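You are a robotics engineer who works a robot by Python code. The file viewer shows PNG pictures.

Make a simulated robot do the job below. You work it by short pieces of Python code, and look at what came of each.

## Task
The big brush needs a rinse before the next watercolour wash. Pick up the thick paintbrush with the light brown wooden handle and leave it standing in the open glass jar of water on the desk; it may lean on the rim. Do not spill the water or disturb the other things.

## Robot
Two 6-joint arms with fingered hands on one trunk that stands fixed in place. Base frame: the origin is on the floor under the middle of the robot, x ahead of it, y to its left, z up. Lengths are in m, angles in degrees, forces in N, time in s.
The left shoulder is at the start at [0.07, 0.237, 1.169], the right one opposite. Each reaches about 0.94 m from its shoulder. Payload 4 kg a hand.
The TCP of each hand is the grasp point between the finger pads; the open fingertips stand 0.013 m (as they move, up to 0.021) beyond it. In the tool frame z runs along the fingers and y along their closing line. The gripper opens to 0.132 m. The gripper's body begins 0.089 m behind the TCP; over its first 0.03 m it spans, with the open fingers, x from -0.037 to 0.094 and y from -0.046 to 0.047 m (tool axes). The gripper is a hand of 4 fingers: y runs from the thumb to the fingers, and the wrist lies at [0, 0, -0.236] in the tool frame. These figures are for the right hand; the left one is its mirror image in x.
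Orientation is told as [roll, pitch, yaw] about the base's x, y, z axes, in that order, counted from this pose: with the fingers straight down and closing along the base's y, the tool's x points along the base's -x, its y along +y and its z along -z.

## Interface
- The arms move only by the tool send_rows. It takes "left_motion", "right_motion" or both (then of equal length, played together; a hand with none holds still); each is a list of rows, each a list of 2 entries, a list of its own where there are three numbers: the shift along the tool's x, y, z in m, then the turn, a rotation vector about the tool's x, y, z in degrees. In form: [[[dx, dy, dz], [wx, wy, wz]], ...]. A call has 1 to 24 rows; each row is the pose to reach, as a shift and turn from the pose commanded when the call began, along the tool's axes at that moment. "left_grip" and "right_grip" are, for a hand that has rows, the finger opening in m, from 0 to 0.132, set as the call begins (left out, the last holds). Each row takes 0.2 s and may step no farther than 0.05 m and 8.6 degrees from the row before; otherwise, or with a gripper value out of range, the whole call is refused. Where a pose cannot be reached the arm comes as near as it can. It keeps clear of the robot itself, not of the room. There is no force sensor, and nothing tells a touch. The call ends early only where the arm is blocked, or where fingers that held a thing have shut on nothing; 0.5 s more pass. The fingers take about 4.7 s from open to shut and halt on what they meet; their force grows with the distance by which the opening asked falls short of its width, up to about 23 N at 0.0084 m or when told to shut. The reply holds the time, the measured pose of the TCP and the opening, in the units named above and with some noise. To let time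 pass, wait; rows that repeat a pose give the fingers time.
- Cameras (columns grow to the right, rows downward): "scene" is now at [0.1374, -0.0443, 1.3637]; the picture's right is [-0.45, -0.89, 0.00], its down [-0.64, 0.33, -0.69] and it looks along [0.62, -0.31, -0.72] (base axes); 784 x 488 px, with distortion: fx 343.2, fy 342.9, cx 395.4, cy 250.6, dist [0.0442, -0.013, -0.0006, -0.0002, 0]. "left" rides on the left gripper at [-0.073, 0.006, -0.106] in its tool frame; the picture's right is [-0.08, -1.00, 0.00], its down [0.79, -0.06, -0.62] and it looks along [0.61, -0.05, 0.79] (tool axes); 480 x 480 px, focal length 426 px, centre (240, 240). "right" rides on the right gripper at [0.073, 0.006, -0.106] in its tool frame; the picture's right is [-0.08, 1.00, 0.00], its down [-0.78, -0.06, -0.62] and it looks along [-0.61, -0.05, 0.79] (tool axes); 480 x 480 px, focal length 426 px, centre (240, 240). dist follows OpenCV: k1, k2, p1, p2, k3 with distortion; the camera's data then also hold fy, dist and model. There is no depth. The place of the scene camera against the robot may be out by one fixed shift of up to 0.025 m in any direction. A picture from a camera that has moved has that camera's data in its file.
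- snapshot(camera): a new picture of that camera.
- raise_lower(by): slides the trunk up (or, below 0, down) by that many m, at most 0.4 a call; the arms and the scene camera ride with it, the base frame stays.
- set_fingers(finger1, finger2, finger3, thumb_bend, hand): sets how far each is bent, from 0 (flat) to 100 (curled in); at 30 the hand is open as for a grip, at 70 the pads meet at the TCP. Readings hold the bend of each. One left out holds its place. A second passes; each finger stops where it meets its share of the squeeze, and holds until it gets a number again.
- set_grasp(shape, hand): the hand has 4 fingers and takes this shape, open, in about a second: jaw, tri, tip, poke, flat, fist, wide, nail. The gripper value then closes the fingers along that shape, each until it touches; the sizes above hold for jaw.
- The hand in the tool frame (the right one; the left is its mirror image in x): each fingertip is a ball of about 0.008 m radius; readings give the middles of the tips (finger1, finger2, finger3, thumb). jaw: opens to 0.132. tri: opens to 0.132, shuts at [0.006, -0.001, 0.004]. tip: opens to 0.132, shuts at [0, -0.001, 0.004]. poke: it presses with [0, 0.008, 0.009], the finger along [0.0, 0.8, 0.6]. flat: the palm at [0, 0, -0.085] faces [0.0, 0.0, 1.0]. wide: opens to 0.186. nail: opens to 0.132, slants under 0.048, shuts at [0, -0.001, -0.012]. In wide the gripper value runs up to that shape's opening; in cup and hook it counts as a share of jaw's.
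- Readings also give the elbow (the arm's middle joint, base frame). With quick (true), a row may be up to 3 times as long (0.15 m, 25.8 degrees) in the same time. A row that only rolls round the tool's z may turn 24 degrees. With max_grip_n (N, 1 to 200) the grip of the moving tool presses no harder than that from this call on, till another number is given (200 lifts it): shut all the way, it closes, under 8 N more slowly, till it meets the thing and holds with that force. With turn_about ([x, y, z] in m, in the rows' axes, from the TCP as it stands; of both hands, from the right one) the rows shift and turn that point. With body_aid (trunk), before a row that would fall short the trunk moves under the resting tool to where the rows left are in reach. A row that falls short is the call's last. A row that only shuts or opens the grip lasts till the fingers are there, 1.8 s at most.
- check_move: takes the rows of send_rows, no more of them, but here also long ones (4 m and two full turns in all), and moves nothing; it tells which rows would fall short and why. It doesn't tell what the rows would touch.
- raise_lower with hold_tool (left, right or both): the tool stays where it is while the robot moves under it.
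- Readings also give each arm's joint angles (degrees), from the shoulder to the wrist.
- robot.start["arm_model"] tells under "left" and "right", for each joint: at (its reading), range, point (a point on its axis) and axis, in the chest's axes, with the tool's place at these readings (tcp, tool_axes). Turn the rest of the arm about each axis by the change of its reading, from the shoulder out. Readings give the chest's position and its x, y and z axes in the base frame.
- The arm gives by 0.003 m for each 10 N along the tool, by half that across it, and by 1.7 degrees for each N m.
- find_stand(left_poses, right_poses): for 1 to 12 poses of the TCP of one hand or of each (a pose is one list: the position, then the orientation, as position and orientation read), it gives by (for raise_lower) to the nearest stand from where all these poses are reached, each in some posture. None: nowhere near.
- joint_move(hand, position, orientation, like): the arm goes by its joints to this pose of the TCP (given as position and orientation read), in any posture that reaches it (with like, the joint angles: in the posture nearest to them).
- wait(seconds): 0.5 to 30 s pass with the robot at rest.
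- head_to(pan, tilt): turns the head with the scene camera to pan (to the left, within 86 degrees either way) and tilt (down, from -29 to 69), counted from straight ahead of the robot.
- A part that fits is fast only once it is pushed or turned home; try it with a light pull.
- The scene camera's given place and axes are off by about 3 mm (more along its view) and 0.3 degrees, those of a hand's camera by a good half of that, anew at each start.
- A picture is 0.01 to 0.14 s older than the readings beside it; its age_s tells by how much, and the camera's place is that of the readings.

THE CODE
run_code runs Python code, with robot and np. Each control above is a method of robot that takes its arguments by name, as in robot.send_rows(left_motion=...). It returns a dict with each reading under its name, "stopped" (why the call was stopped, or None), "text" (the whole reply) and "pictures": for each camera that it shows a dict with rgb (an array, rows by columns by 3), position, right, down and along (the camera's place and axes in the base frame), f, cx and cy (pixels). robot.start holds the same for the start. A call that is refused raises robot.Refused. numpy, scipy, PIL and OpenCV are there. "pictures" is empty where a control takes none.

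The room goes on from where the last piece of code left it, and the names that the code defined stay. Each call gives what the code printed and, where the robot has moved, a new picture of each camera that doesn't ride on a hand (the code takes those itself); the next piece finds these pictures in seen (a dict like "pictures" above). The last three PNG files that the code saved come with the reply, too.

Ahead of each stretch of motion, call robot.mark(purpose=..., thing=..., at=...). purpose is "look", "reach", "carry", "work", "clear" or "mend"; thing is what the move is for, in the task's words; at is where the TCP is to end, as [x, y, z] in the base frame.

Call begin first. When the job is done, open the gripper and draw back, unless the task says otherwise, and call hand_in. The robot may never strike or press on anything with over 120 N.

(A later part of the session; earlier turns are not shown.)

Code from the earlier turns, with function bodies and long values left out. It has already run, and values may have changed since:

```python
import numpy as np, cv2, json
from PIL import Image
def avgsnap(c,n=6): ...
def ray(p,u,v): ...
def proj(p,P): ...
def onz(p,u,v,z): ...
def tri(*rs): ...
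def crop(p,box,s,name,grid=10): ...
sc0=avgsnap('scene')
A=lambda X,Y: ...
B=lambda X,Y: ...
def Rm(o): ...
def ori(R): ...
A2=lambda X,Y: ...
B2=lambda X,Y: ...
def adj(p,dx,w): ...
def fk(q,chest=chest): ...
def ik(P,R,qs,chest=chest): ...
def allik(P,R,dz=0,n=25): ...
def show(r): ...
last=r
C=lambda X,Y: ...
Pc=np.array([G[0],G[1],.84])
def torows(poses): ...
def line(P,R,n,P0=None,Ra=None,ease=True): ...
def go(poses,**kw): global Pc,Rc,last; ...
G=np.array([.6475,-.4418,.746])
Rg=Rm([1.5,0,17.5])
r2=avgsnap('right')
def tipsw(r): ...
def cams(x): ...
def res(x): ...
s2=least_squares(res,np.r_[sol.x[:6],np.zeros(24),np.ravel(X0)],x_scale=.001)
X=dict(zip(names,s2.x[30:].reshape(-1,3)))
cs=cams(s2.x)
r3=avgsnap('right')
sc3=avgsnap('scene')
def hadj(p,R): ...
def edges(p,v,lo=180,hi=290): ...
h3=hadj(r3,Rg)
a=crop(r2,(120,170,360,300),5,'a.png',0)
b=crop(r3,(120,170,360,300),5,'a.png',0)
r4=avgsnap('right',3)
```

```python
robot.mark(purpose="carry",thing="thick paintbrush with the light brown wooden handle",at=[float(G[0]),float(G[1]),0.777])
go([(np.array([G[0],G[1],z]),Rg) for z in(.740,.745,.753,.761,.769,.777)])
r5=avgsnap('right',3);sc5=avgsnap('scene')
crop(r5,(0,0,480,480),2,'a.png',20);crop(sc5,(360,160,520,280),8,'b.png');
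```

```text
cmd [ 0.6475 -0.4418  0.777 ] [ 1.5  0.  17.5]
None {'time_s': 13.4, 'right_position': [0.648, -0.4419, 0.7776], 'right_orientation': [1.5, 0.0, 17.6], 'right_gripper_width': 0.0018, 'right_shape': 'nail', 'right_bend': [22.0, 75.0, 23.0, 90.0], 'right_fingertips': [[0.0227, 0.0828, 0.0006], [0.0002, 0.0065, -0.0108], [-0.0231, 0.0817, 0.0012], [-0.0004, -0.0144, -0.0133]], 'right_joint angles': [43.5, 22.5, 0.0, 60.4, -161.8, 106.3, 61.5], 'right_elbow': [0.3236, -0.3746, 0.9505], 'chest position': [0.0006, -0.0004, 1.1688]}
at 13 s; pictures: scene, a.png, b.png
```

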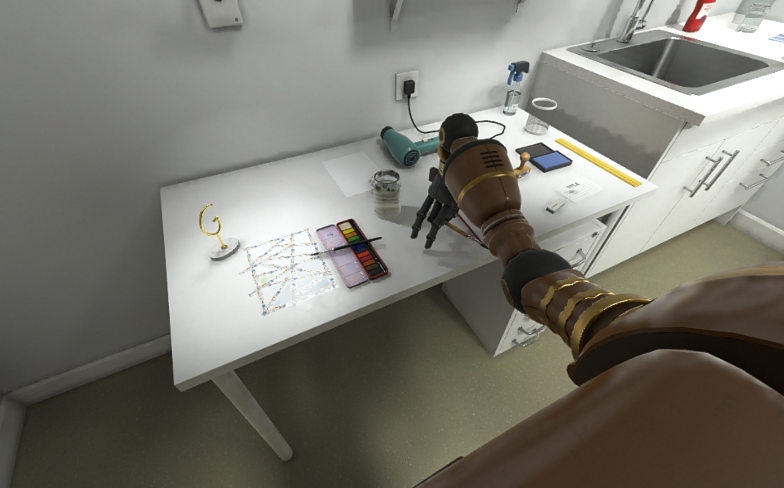

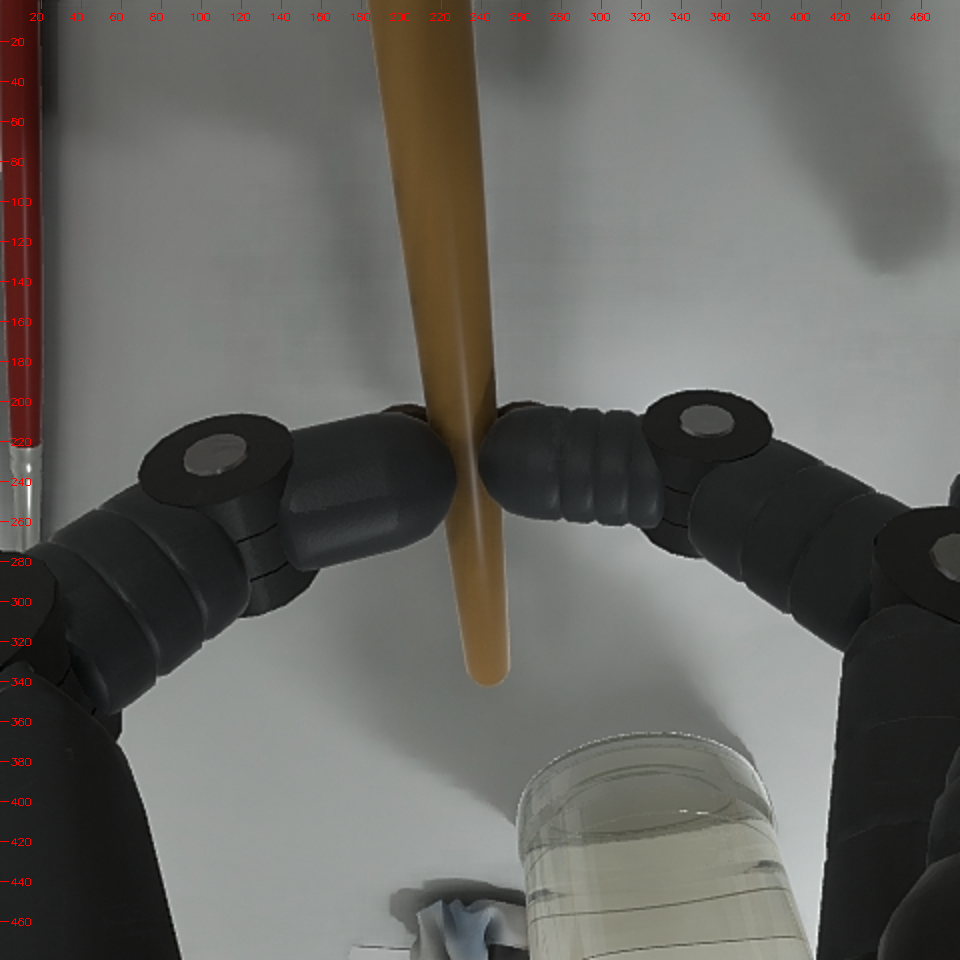

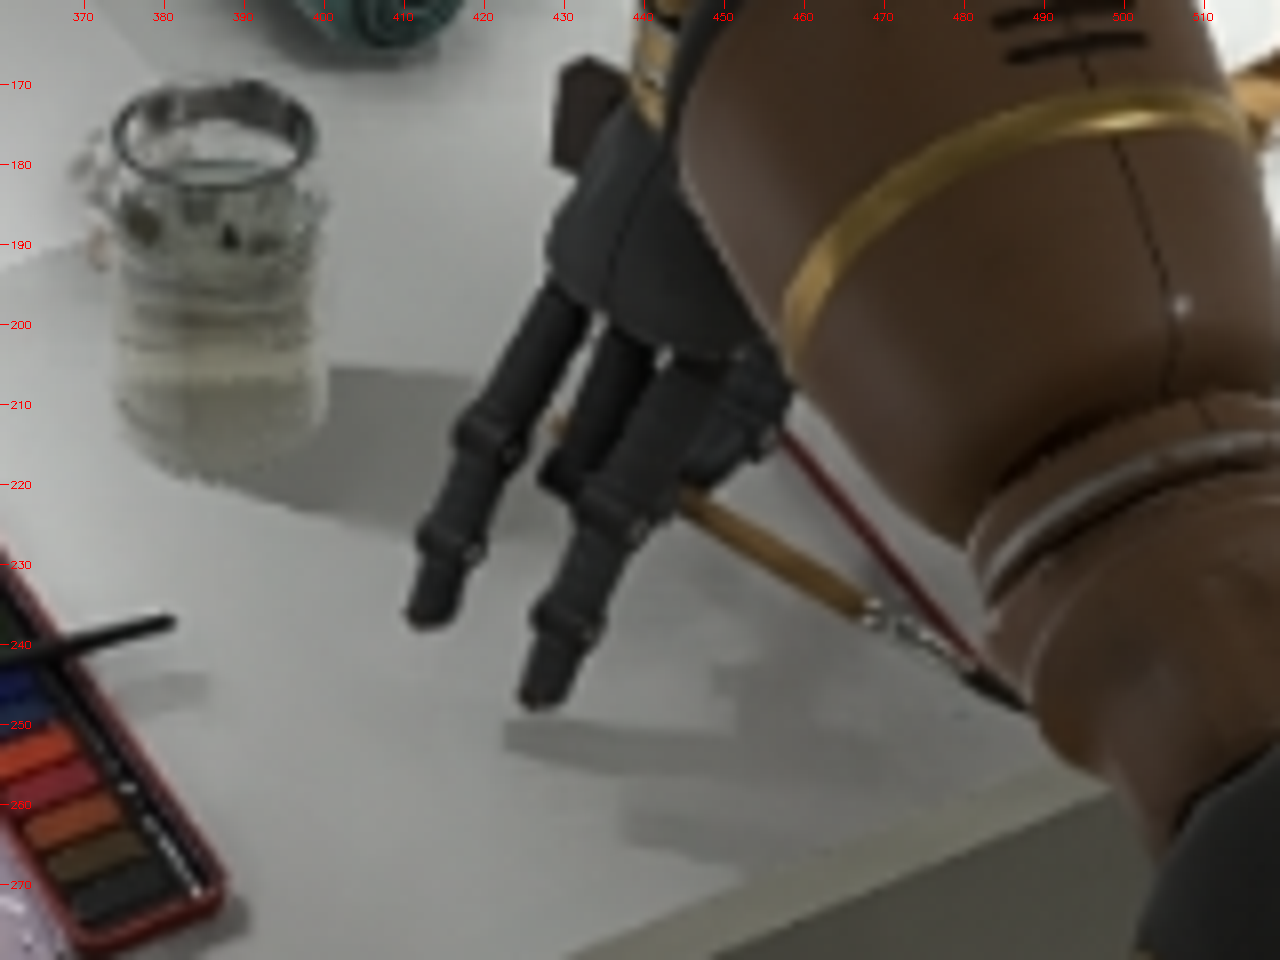

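```python
def sadj(p): return adj(p,s2.x[:3],s2.x[3:6])
def brush_in_tool(rp,sp,suv,P,R):
    h=hadj(rp,R); s=sadj(sp)
    d=[ray(h,np.mean(edges(rp,v,150,300)),v)[1] for v in(5,320)]
    n1=np.cross(*d);n1/=np.linalg.norm(n1)
    d=[ray(s,*uv)[1] for uv in suv]; n2=np.cross(*d);n2/=np.linalg.norm(n2)
    out=[]
    for x in(-.05,0,.139):
        Q=np.linalg.solve([n1,n2,R[:,0]],[n1@h['position'],n2@s['position'],R[:,0]@P+x]);out.append(R.T@(Q-P))
    o,dd=ray(s,*suv[1]);Q=o+dd*(n1@(h['position']-o))/(n1@dd)
    return np.array(out),R.T@(Q-P)
print(brush_in_tool(r5,sc5,[A(690,501),A(968,676)],np.array(last['right_position']),Rg))
print('tip before',Rg.T@(X['btip']-[.648,-.4418,.738]),Rg.T@(X['bhair']-[.648,-.4418,.738]))
J=X['rim'].copy();th=np.linspace(0,2*np.pi,60)
def circ(c,r,z): return np.c_[c[0]+r*np.cos(th),c[1]+r*np.sin(th),np.full(len(th),z)]
def over(p,box,s,name,sets):
    im=crop(p,box,s,name,0)
    for S,col in sets:
        for uv in proj(p,S): cv2.circle(im,(int((uv[0]-box[0]+.5)*s),int((uv[1]-box[1]+.5)*s)),2,col,-1)
    Image.fromarray(im).save(name)
sets=[(circ(J,.031,J[2]),(255,0,0)),(circ(J,.027,J[2]),(0,255,0)),(circ(J,.036,.743),(0,0,255))]
over(cs[1],(230,240,400,480),4,'a.png',sets);over(cs[0],(345,245,440,355),8,'b.png',sets);over(cs['s'],(360,160,415,230),12,'c.png',sets)
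```

```text
(array([[-0.05  , -0.0029, -0.0093],
       [-0.    , -0.0027, -0.0087],
       [ 0.139 , -0.0023, -0.0068]]), array([ 0.1121, -0.0024, -0.0072]))
tip before [ 0.1396  0.0002 -0.0102] [ 0.111  -0.0001 -0.0096]
at 13 s; pictures: a.png, b.png, c.png
```

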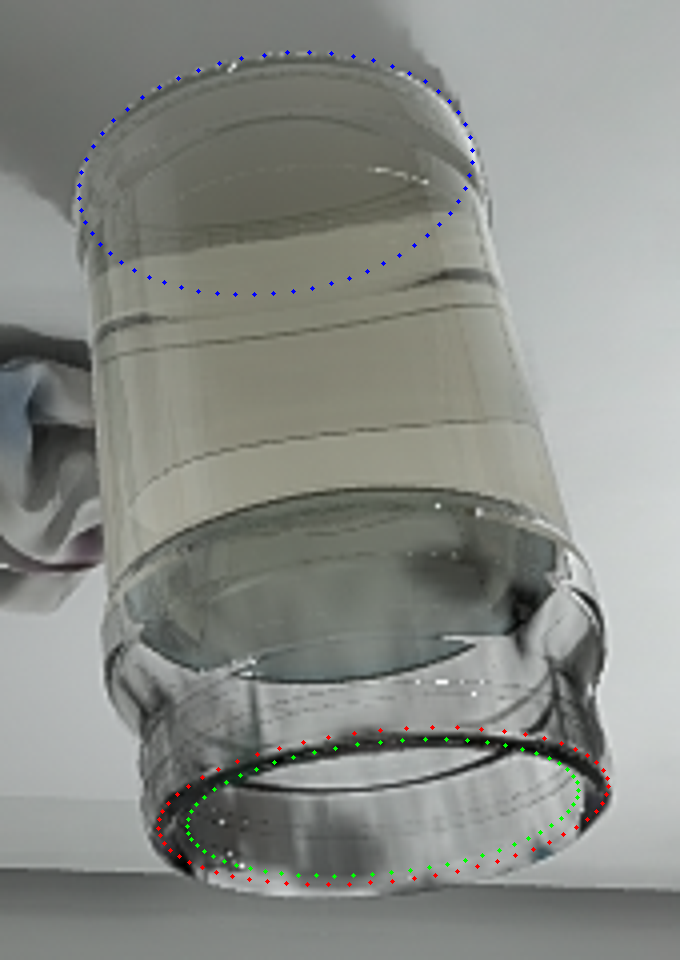

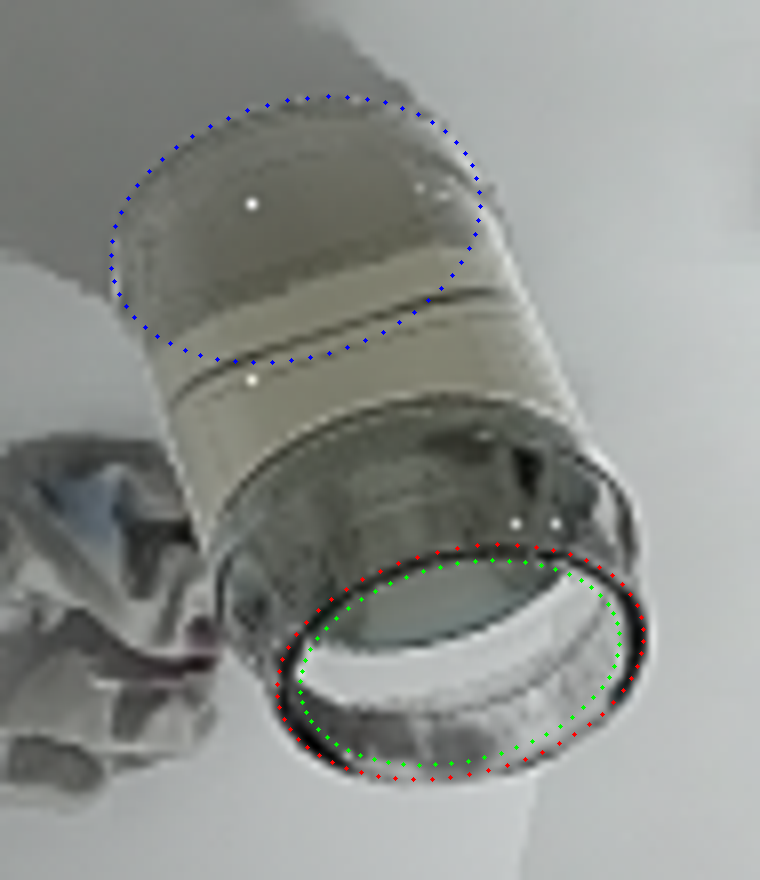

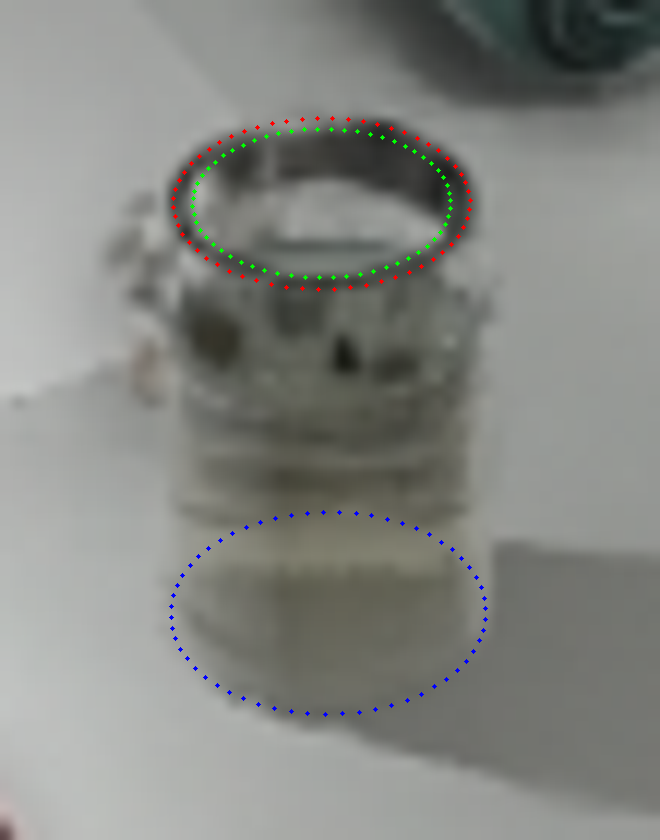

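```python
J=np.array([.7945,-.3595,.854]); TIP=np.array([.1405,-.0024,-.007]); END=np.array([-.05,-.003,-.009])
Rf=Rm([1.5,-70,17.5]); print('brush dir',Rf@(TIP-END)/np.linalg.norm(TIP-END))
Pf=J+[0,0,.025]-Rf@TIP
P0=Pc.copy();n=22;path=[]
for i in range(1,n+1):
    t=i/n;s=.3*t+.7*(3*t*t-2*t**3)
    b=[P0,P0+[0,0,.10],Pf+[-.11,-.045,.01],Pf]
    P=(1-s)**3*b[0]+3*s*(1-s)**2*b[1]+3*s*s*(1-s)*b[2]+s**3*b[3]
    path.append((P,Rm([1.5,-70*s,17.5])))
q=np.array(last['right_joint angles'])
for P,R in path:
    q,e=ik(P,R,q);T=P+R@TIP;print(P,'tip',T,round(np.linalg.norm((T-J)[:2]),3),q.round(0),round(e,1))
print(robot.check_move(right_motion=torows(path))['text'])
```

```text
brush dir [-0.3179 -0.0966 -0.9432]
[ 0.6476 -0.4417  0.7824] tip [ 0.5143 -0.4865  0.7863] 0.308 [  43.   23.    0.   63. -161.  107.   62.] 0.0
[ 0.648  -0.4415  0.7903] tip [ 0.5146 -0.4862  0.7897] 0.307 [  42.   24.    0.   65. -159.  107.   63.] 0.0
[ 0.649  -0.4408  0.8006] tip [ 0.5158 -0.4856  0.7944] 0.306 [  41.   25.    0.   68. -156.  107.   64.] 0.0
[ 0.6509 -0.4397  0.813 ] tip [ 0.5181 -0.4842  0.8001] 0.303 [  40.   26.    0.   71. -153.  106.   65.] 0.0
[ 0.654  -0.4378  0.8275] tip [ 0.5221 -0.4821  0.807 ] 0.299 [  39.   27.    0.   75. -150.  105.   67.] 0.0
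[ 0.6585 -0.435   0.8436] tip [ 0.528  -0.4789  0.8147] 0.292 [  38.   29.    0.   77. -147.  104.   68.] 0.0
[ 0.6646 -0.4314  0.861 ] tip [ 0.5361 -0.4746  0.8232] 0.283 [  38.   30.    0.   80. -145.  103.   70.] 0.0
[ 0.6724 -0.4268  0.8793] tip [ 0.5467 -0.4691  0.8322] 0.271 [  38.   31.    0.   82. -142.  101.   71.] 0.0
[ 0.6818 -0.4213  0.8979] tip [ 0.5597 -0.4625  0.8415] 0.256 [  38.   31.    0.   84. -140.   98.   72.] 0.0
[ 0.6929 -0.415   0.9164] tip [ 0.5751 -0.4549  0.8506] 0.239 [  38.   32.    0.   85. -138.   96.   73.] 0.0
[ 0.7054 -0.4081  0.9341] tip [ 0.5926 -0.4464  0.8592] 0.22 [  39.   32.    0.   86. -137.   93.   74.] 0.0
[ 0.7191 -0.4006  0.9506] tip [ 0.612  -0.4371  0.867 ] 0.198 [  39.   32.    0.   87. -136.   89.   74.] 0.0
[ 0.7339 -0.3929  0.9654] tip [ 0.6329 -0.4274  0.8736] 0.175 [  40.   31.    0.   86. -136.   86.   74.] 0.0
[ 0.7492 -0.385   0.9781] tip [ 0.6548 -0.4175  0.879 ] 0.151 [  41.   30.    0.   86. -135.   82.   74.] 0.0
[ 0.7647 -0.3772  0.9886] tip [ 0.6771 -0.4076  0.8828] 0.127 [  41.   29.    0.   85. -135.   78.   73.] 0.0
[ 0.7801 -0.3698  0.9967] tip [ 0.6992 -0.398   0.8851] 0.103 [  42.   27.    0.   84. -135.   74.   72.] 0.0
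[ 0.7948 -0.3628  1.0026] tip [ 0.7205 -0.389   0.886 ] 0.08 [  42.   26.    0.   82. -135.   70.   71.] 0.0
[ 0.8086 -0.3566  1.0063] tip [ 0.7405 -0.3808  0.8857] 0.058 [  43.   25.    0.   80. -135.   66.   69.] 0.0
[ 0.821  -0.3511  1.0084] tip [ 0.7584 -0.3735  0.8844] 0.039 [  43.   24.    0.   78. -134.   62.   67.] 0.0
[ 0.8315 -0.3466  1.0091] tip [ 0.7737 -0.3675  0.8825] 0.022 [  44.   23.    0.   77. -134.   59.   66.] 0.0
[ 0.8399 -0.343   1.009 ] tip [ 0.7859 -0.3628  0.8806] 0.009 [  44.   22.    0.   75. -133.   57.   64.] 0.0
[ 0.8458 -0.3406  1.0087] tip [ 0.7945 -0.3595  0.879 ] 0.0 [  44.   21.    0.   74. -133.   55.   63.] 0.0
every row is in reach
right fingertips at the last pose, as now bent (base frame): [[0.812, -0.264, 0.987], [0.834, -0.337, 1.012], [0.828, -0.26, 1.031], [0.839, -0.358, 1.013]]
at 13 s; pictures: scene
```

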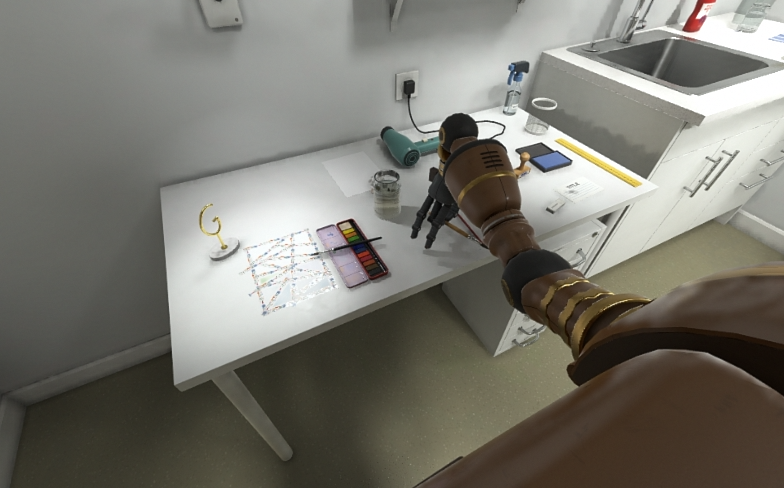

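```python
robot.mark(purpose="carry",thing="thick paintbrush to the glass jar of water",at=[float(x) for x in Pf])
go(path)
r6=avgsnap('right',3);sc6=avgsnap('scene')
crop(r6,(0,0,480,480),2,'a.png',20)
Pm=np.array(last['right_position']);Rn=Rm(last['right_orientation'])
crop(sc6,(340,90,480,230),8,'b.png')
over(sadj(sc6),(340,90,480,230),8,'c.png',[(circ(J,.027,J[2]),(0,255,0)),(np.array([Pm+Rn@(END+(TIP-END)*t) for t in np.linspace(0,1,12)]),(255,0,0))])
```

```text
cmd [ 0.8458 -0.3406  1.0087] [  1.5 -70.   17.5]
None {'time_s': 18.4, 'right_position': [0.847, -0.3395, 1.0068], 'right_orientation': [1.3, -70.0, 17.8], 'right_gripper_width': 0.0018, 'right_shape': 'nail', 'right_bend': [22.0, 75.0, 23.0, 90.0], 'right_fingertips': [[0.0227, 0.0828, 0.0006], [0.0002, 0.0065, -0.0108], [-0.0231, 0.0817, 0.0012], [-0.0004, -0.0144, -0.0133]], 'right_joint angles': [44.2, 21.3, 0.0, 73.2, -132.3, 54.4, 62.1], 'right_elbow': [0.3239, -0.3671, 0.9501], 'chest position': [0.0006, -0.0004, 1.1688]}
at 18 s; pictures: scene, a.png, b.png, c.png
```

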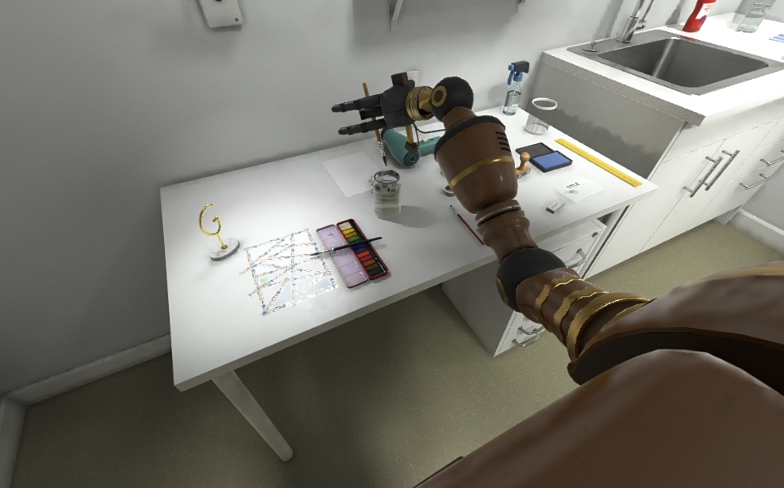

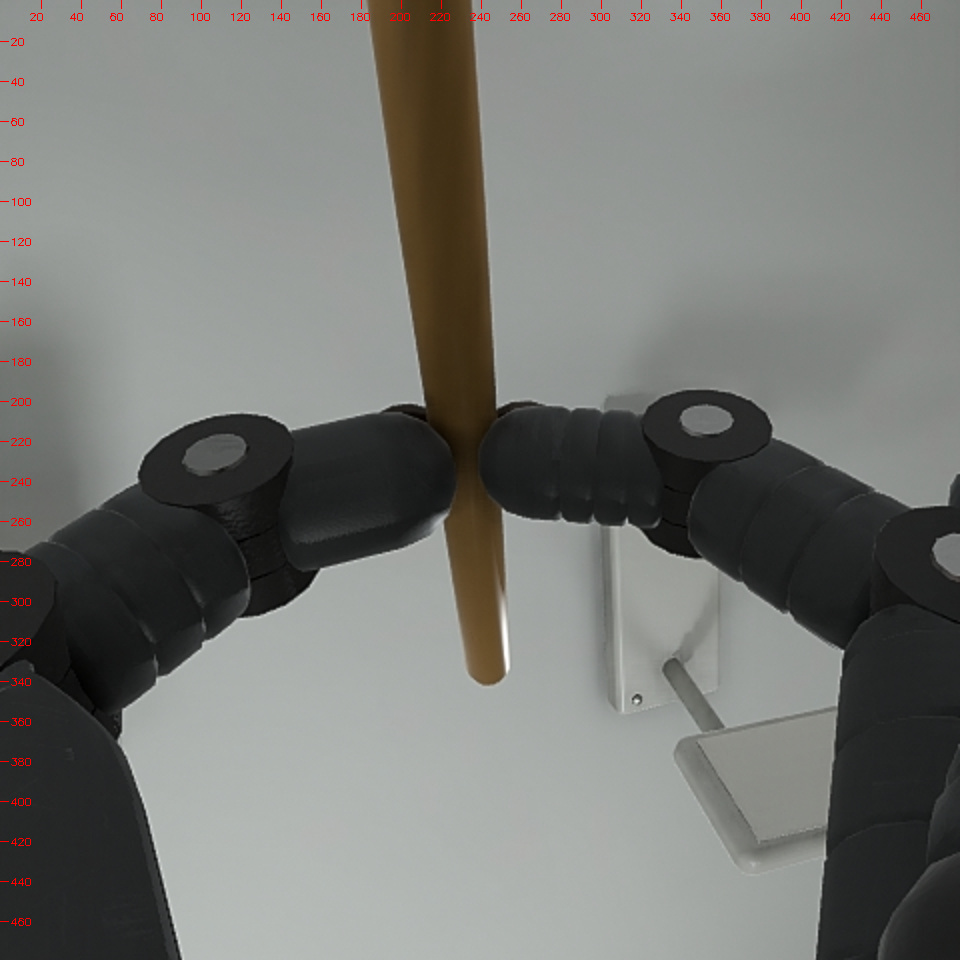

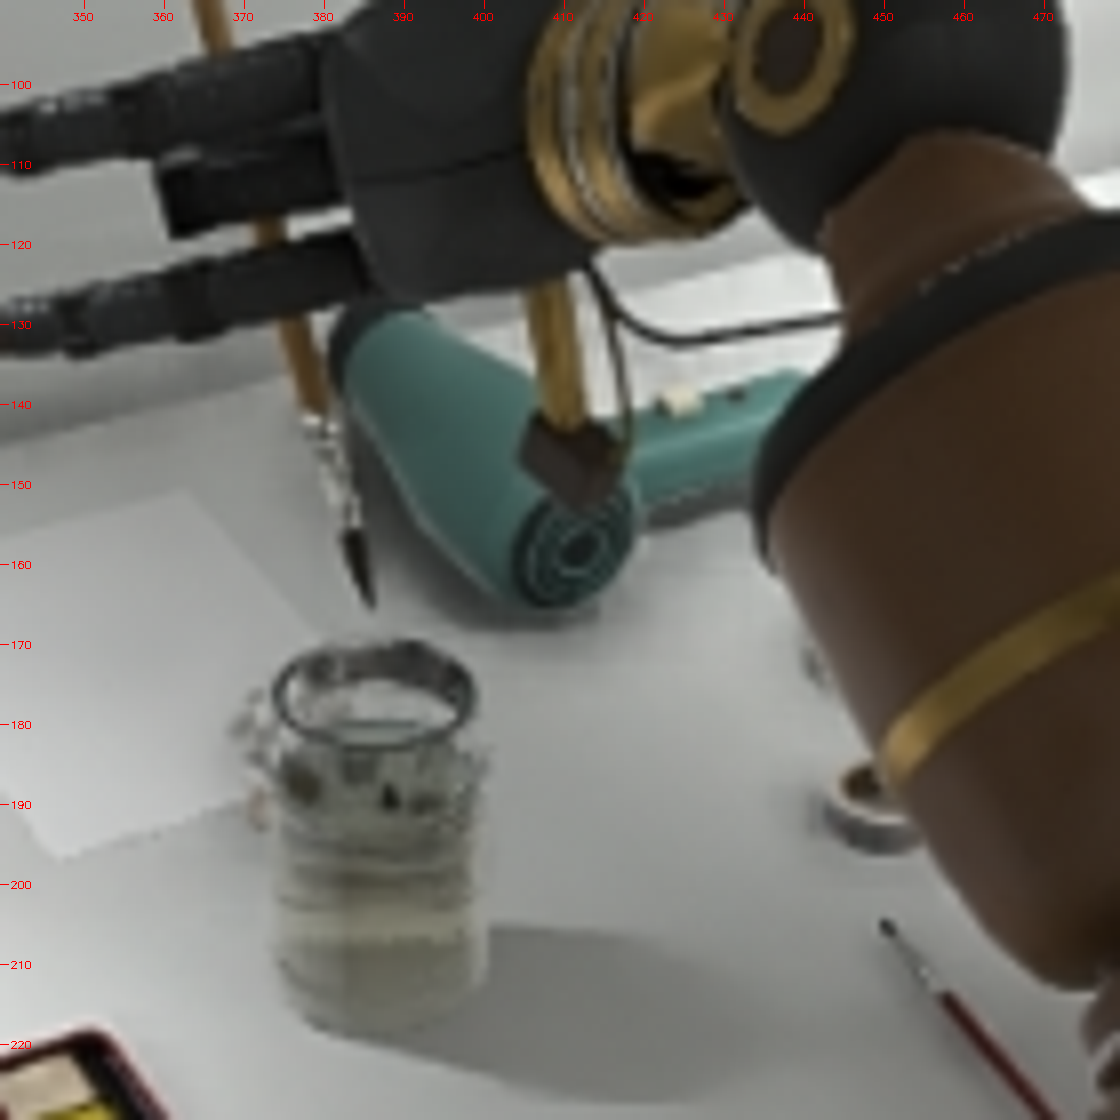

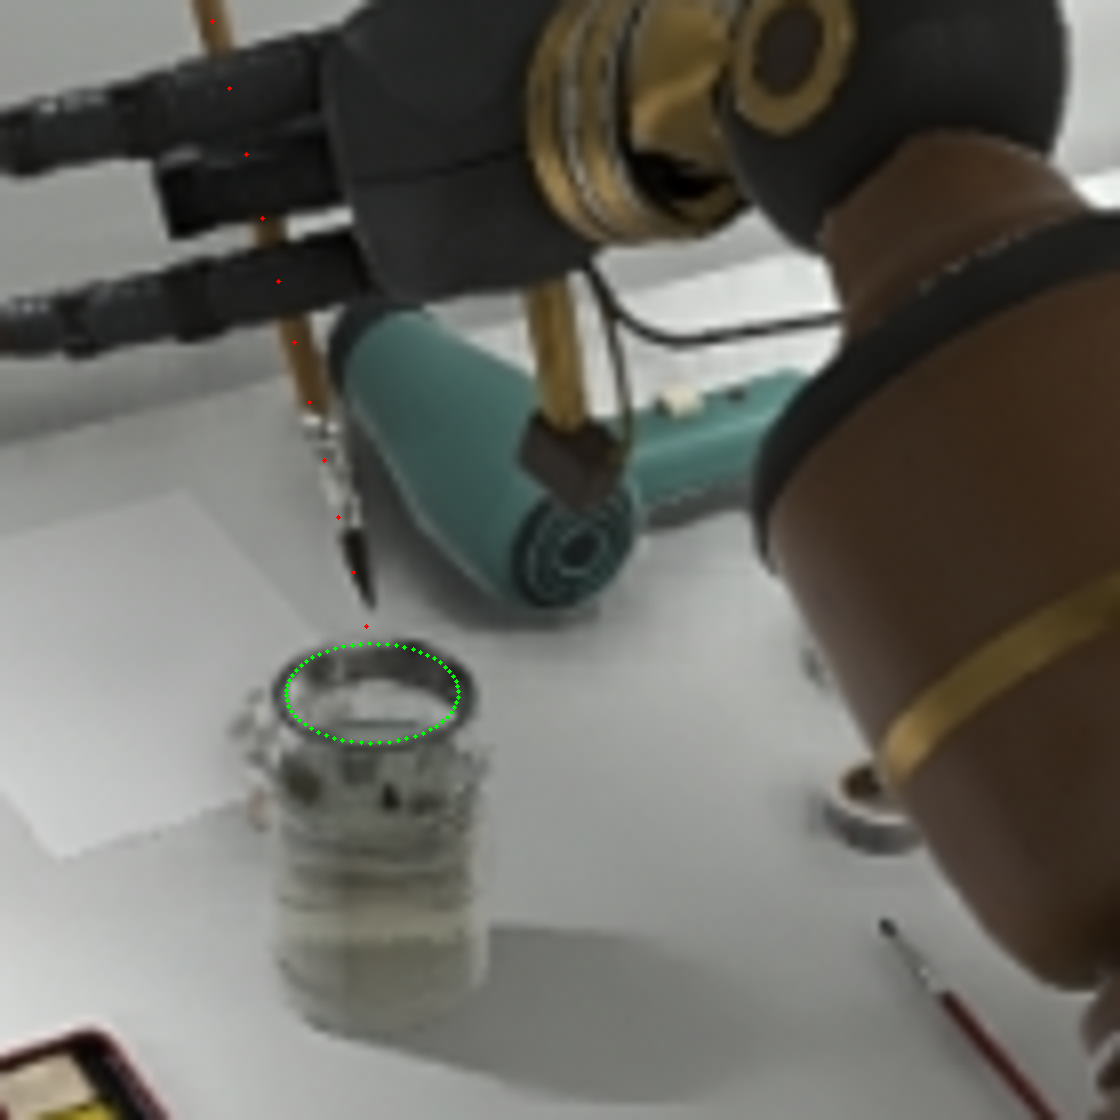

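```python
def rayt(p,uv,P,R):
    o,d=ray(p,*uv);return R.T@(o-P),R.T@d
A3=lambda X,Y:(340+X/8-.5,90+Y/8-.5)
P5=np.array([.6478,-.4418,.7773]);P6=(Pm+Pc)/2
for nm,a,b in(('hair',A(968,676),A3(354,531)),('ferr',A(866,610),A3(315,413))):
    print(nm,tri(rayt(sadj(sc5),a,P5,Rg),rayt(sadj(sc6),b,P6,Rf)))
print('ferr on desk',Rg.T@(X['bferr']-[.648,-.4418,.738]))
for v in(5,60,120,170,290,320):
    print(v,[np.round([np.mean(e),e[1]-e[0]],1) for e in [edges(p,v,150,300) for p in(r3,r4,r5,r6)]])
o,d=rayt(sadj(sc6),A3(373,612),P6,Rf)
for x in(.137,.139,.141): print(o+d*(x-o[0])/d[0])
over(sadj(sc6),(320,70,420,190),10,'c.png',[(tipsw(last),(0,255,0)),(np.array([P6+Rf@(END+(TIP-END)*t) for t in np.linspace(0,1,12)]),(255,0,0))])
```

```text
hair (array([ 0.1117, -0.0044, -0.0072]), [np.float64(0.001187444139417506), np.float64(0.0011874441394176137)])
ferr (array([ 0.075 , -0.0024, -0.0084]), [np.float64(0.0003403561164873735), np.float64(0.0003403561164874604)])
ferr on desk [ 0.0742 -0.0002 -0.0097]
5 [array([224.2,  52.5]), array([211. ,  53.8]), array([209.3,  52. ]), array([209.6,  52.5])]
60 [array([228.8,  48.4]), array([216. ,  48.8]), array([215.1,  47.9]), array([215.4,  48.4])]
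120 [array([234.3,  43.5]), array([221.9,  44.7]), array([221.3,  43.4]), array([221.5,  43.4])]
170 [array([238.8,  39. ]), array([226.7,  39.8]), array([226.6,  38.1]), array([226.7,  38.1])]
290 [array([249. ,  27.3]), array([238.1,  27.3]), array([239.1,  26.5]), array([239. ,  26.4])]
320 [array([251.7,  24.5]), array([241. ,  24.6]), array([242.2,  23.6]), array([240.8,  19.9])]
[ 0.137  -0.0043 -0.0082]
[ 0.139  -0.0083 -0.0032]
[ 0.141  -0.0124  0.0019]
at 18 s; pictures: c.png
```

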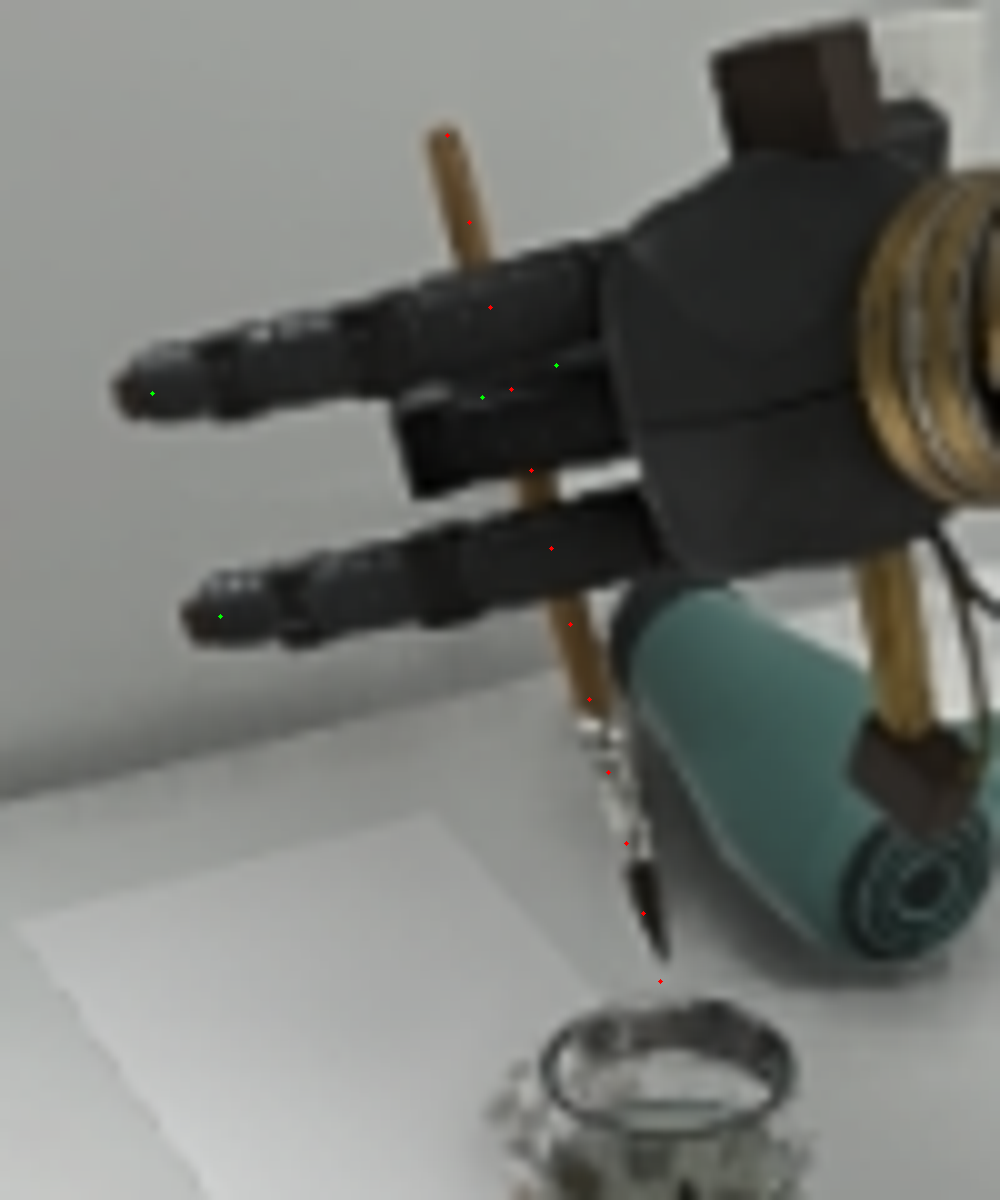

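```python
TIP=np.array([.1385,-.004,-.008])
bd=Rf@(TIP-END);uh=-bd*[1,1,0];uh/=np.linalg.norm(uh)
Tf=J-uh*.019;Tf[2]=.749
Pin=Tf-Rf@TIP
path=line(Pin,Rf,14)
for P,R in path:
    T=P+R@TIP;c=T+bd*(J[2]-T[2])/bd[2];print(T,(c-J)[:2])
ck=robot.check_move(right_motion=torows(path))['text'];print(ck)
if ck.startswith('every'):
    robot.mark(purpose="carry",thing="thick paintbrush into the glass jar of water",at=[float(x) for x in Pin])
    go(path)
r7=avgsnap('right',3);sc7=avgsnap('scene')
crop(r7,(0,0,480,480),2,'a.png',20);crop(sc7,(320,110,460,240),8,'b.png');
```

```text
[ 0.794  -0.3613  0.8755] [-0.0078 -0.0042]
[ 0.793  -0.3615  0.8681] [-0.0063 -0.0036]
[ 0.7917 -0.3618  0.8592] [-0.0045 -0.0029]
[ 0.7904 -0.3622  0.8492] [-0.0025 -0.0021]
[ 0.7888 -0.3625  0.8383] [-0.0003 -0.0013]
[ 0.7873 -0.3629  0.8269] [ 0.002  -0.0004]
[ 0.7856 -0.3633  0.8151] [0.0043 0.0006]
[ 0.784  -0.3637  0.8033] [0.0067 0.0015]
[ 0.7824 -0.3641  0.7919] [0.009  0.0024]
[ 0.7809 -0.3644  0.781 ] [0.0112 0.0033]
[ 0.7795 -0.3648  0.771 ] [0.0132 0.0041]
[ 0.7783 -0.3651  0.7621] [0.015  0.0048]
[ 0.7773 -0.3653  0.7547] [0.0165 0.0054]
[ 0.7765 -0.3655  0.749 ] [0.0176 0.0059]
every row is in reach
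right fingertips at the last pose, as now bent (base frame): [[0.794, -0.269, 0.855], [0.815, -0.342, 0.88], [0.809, -0.265, 0.898], [0.82, -0.362, 0.881]]
cmd [ 0.8275 -0.345   0.8764] [  1.5 -70.   17.5]
None {'time_s': 21.7, 'right_position': [0.8283, -0.345, 0.8769], 'right_orientation': [1.3, -70.1, 17.9], 'right_gripper_width': 0.0018, 'right_shape': 'nail', 'right_bend': [22.0, 75.0, 23.0, 90.0], 'right_fingertips': [[0.0227, 0.0828, 0.0006], [0.0002, 0.0065, -0.0108], [-0.0231, 0.0817, 0.0012], [-0.0004, -0.0144, -0.0133]], 'right_joint angles': [33.9, 20.7, 0.0, 68.1, -123.2, 42.4, 49.5], 'right_elbow': [0.2821, -0.3648, 0.9076], 'chest position': [0.0007, -0.0003, 1.1688]}
at 22 s; pictures: scene, a.png, b.png
```

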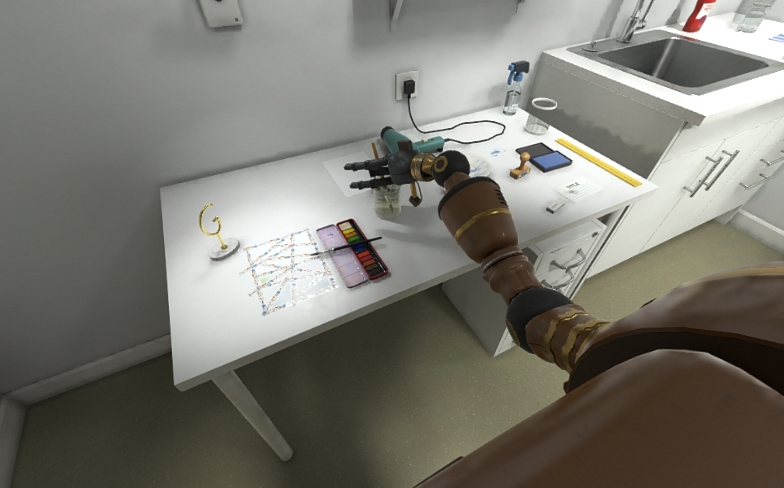

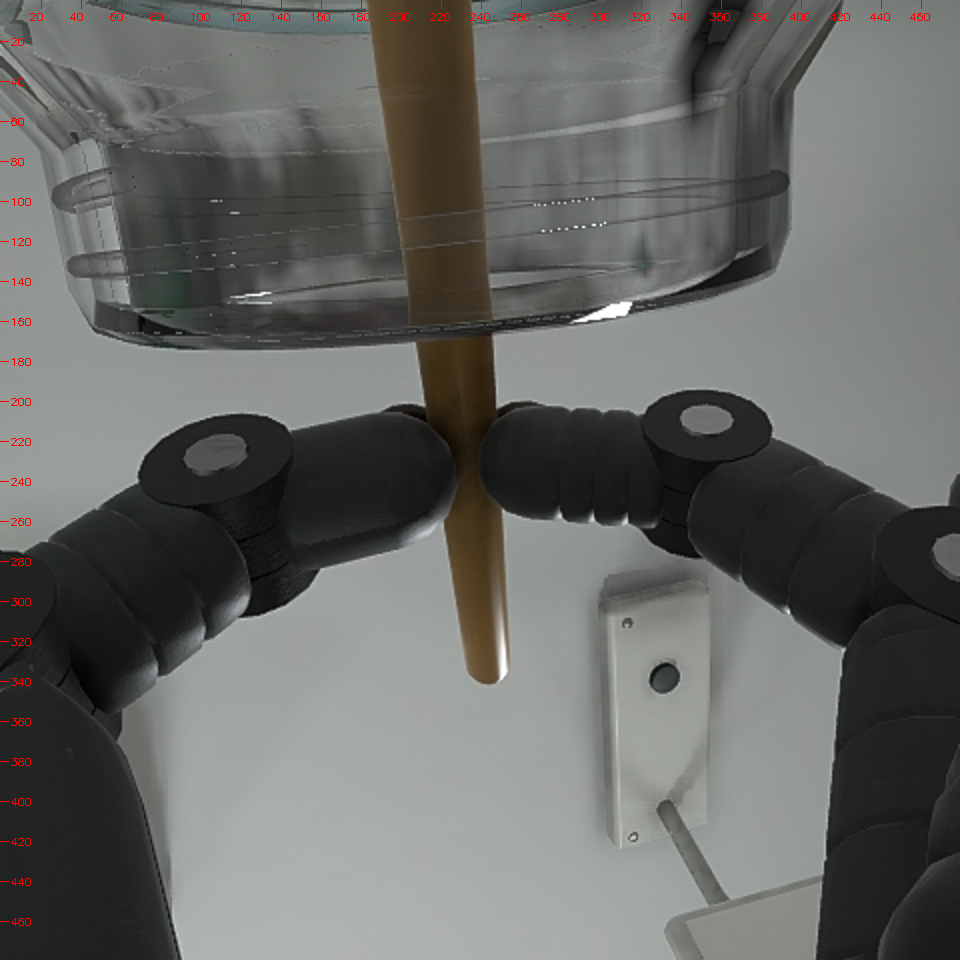

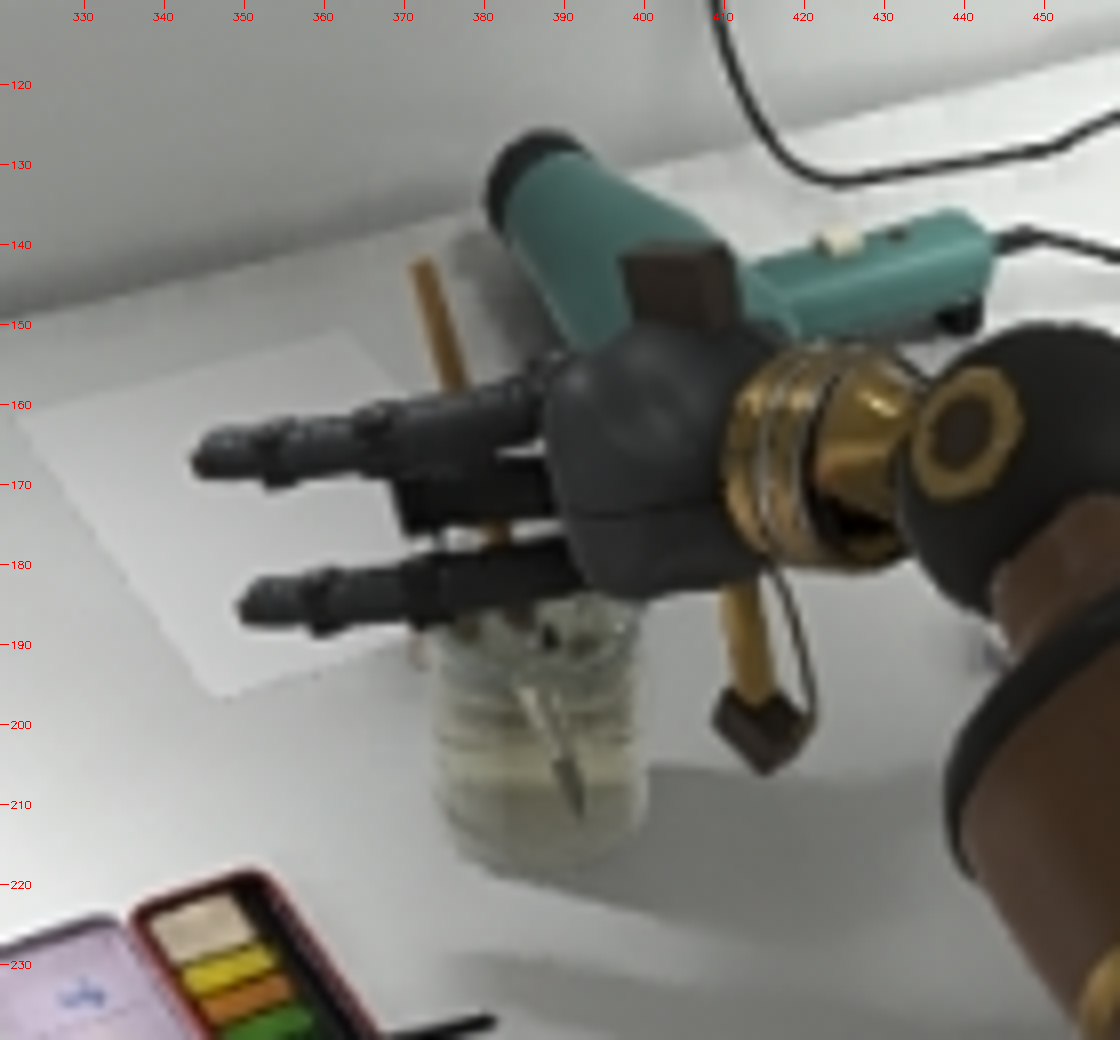

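```python
Prel=Pin+[0,0,-.002]
robot.mark(purpose="clear",thing="thick paintbrush",at=[float(x) for x in Prel])
go([(Prel,Rf)]*3,right_grip=0.042)
r8=avgsnap('right',3);sc8=avgsnap('scene')
crop(r8,(0,0,480,480),2,'a.png',20);crop(sc8,(320,110,460,240),8,'b.png');
```

```text
cmd [ 0.8275 -0.345   0.8744] [  1.5 -70.   17.5]
None {'time_s': 22.7, 'right_position': [0.828, -0.3442, 0.8738], 'right_orientation': [1.3, -70.1, 17.9], 'right_gripper_width': 0.0424, 'right_shape': 'nail', 'right_bend': [9.0, 65.0, 13.0, 43.0], 'right_fingertips': [[0.023, 0.0943, -0.0056], [-0.0005, 0.0239, -0.0096], [-0.0227, 0.092, -0.0039], [-0.0006, -0.0268, -0.0121]], 'right_joint angles': [33.7, 20.6, 0.0, 68.0, -123.1, 42.2, 49.3], 'right_elbow': [0.2817, -0.3618, 0.9079], 'chest position': [0.0007, -0.0004, 1.1688]}
at 23 s; pictures: scene, a.png, b.png
```

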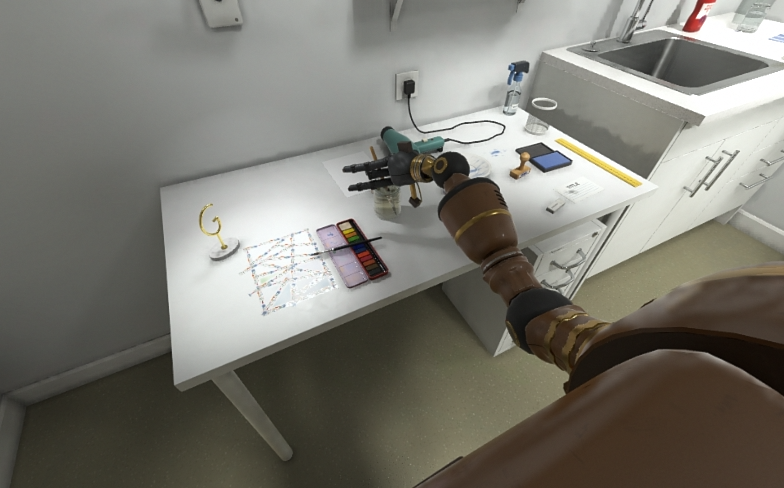

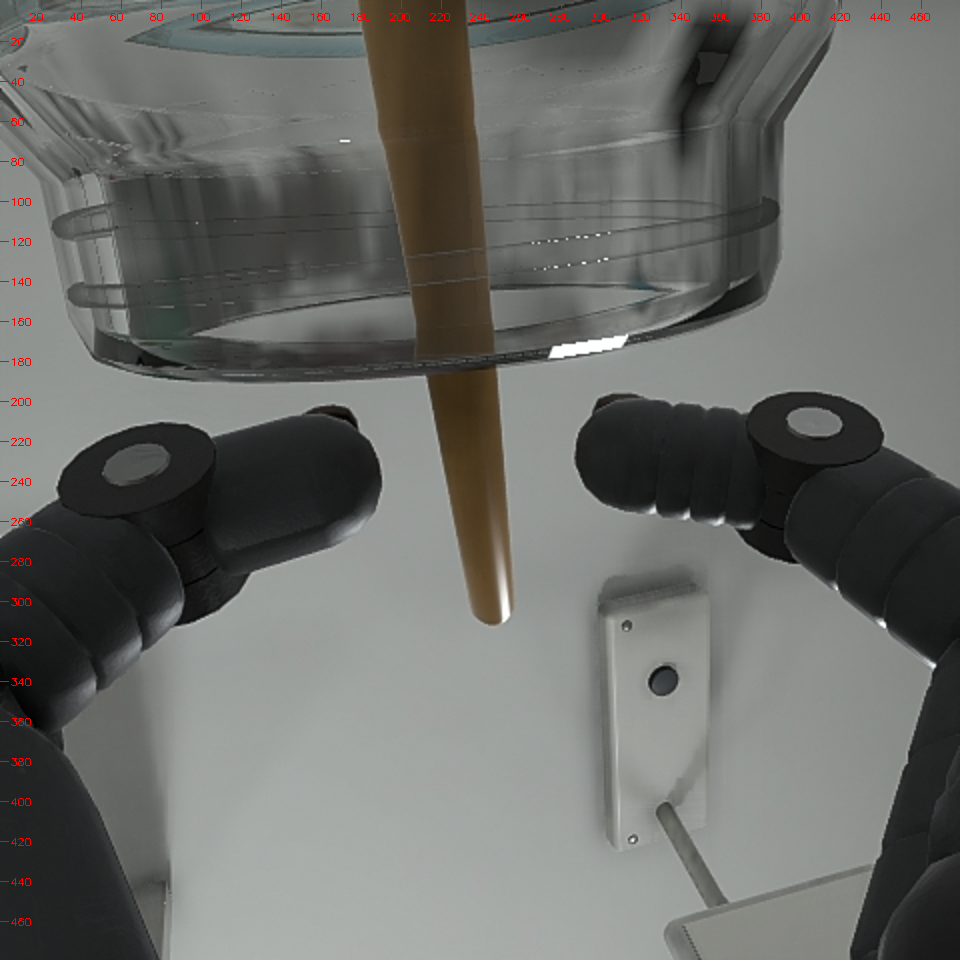

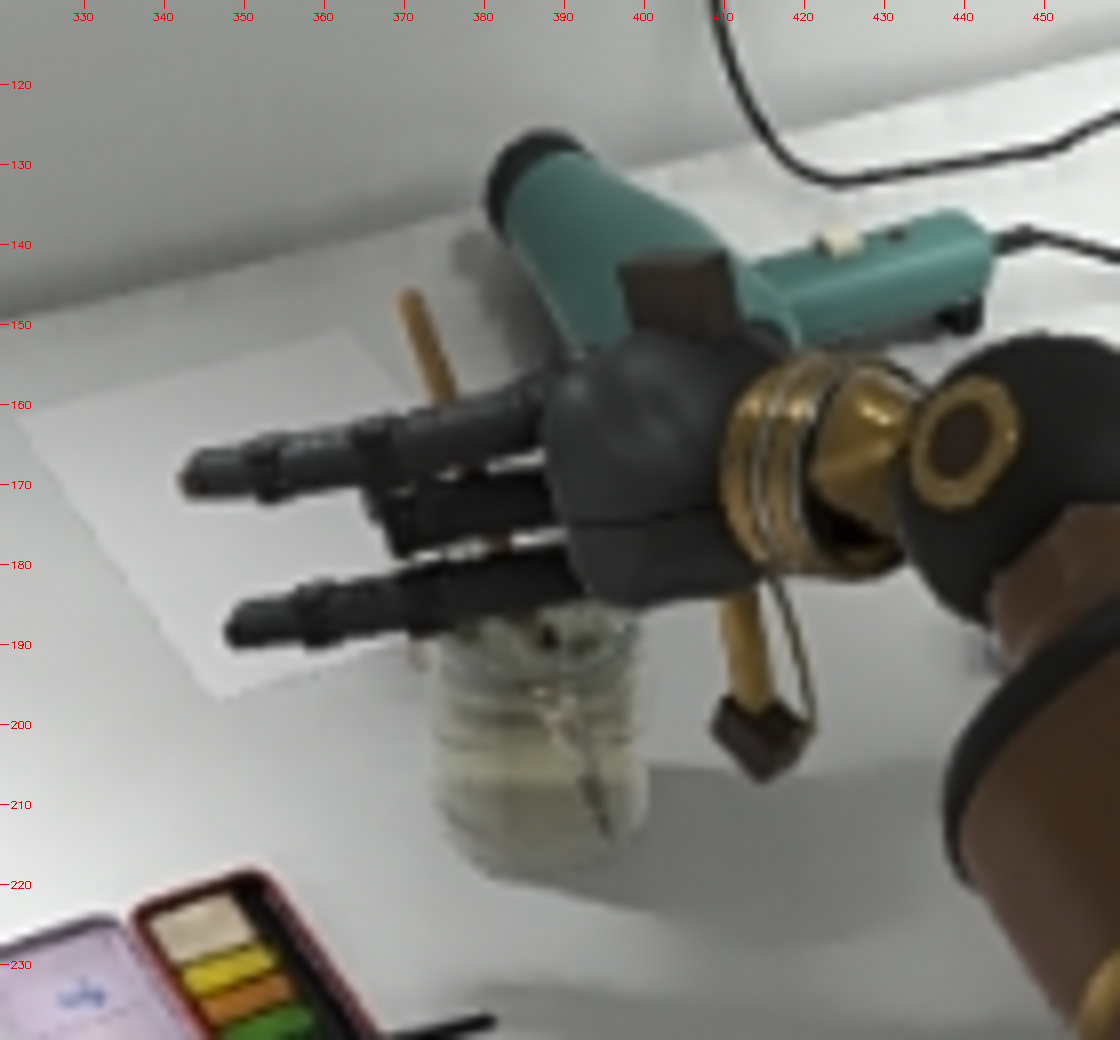

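```python
Pout=Prel-Rf[:,2]*.17+[0,0,.035]
path=line(Pout,Rf,12)
ck=robot.check_move(right_motion=torows(path))['text'];print(ck)
if ck.startswith('every'):
    robot.mark(purpose="clear",thing="thick paintbrush and glass jar",at=[float(x) for x in Pout])
    go(path,right_grip=0.132)
r9=avgsnap('right',3);sc9=avgsnap('scene')
crop(sc9,(320,110,460,240),8,'b.png');
d=np.abs(sc9['rgb'].astype(int)-sc0['rgb']).max(2);Image.fromarray(np.clip(d*3,0,255).astype(np.uint8)).crop((150,40,680,400)).resize((1325,900)).save('c.png')
```

```text
every row is in reach
right fingertips at the last pose, as now bent (base frame): [[0.633, -0.312, 0.949], [0.66, -0.378, 0.971], [0.651, -0.309, 0.991], [0.675, -0.426, 0.971]]
cmd [ 0.6765 -0.3973  0.9676] [  1.5 -70.   17.5]
None {'time_s': 25.6, 'right_position': [0.6777, -0.3975, 0.9675], 'right_orientation': [1.3, -70.0, 17.8], 'right_gripper_width': 0.132, 'right_shape': 'nail', 'right_bend': [1.0, 29.0, 1.0, 30.0], 'right_fingertips': [[0.0221, 0.1023, -0.0112], [-0.0002, 0.0749, 0.0049], [-0.0226, 0.1027, -0.0115], [-0.0001, -0.0762, 0.0041]], 'right_joint angles': [10.2, 50.9, 0.0, 104.9, -115.7, 39.8, 80.1], 'right_elbow': [0.1391, -0.5144, 0.9516], 'chest position': [0.0006, -0.0004, 1.1688]}
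at 26 s; pictures: scene, b.png, c.png
```

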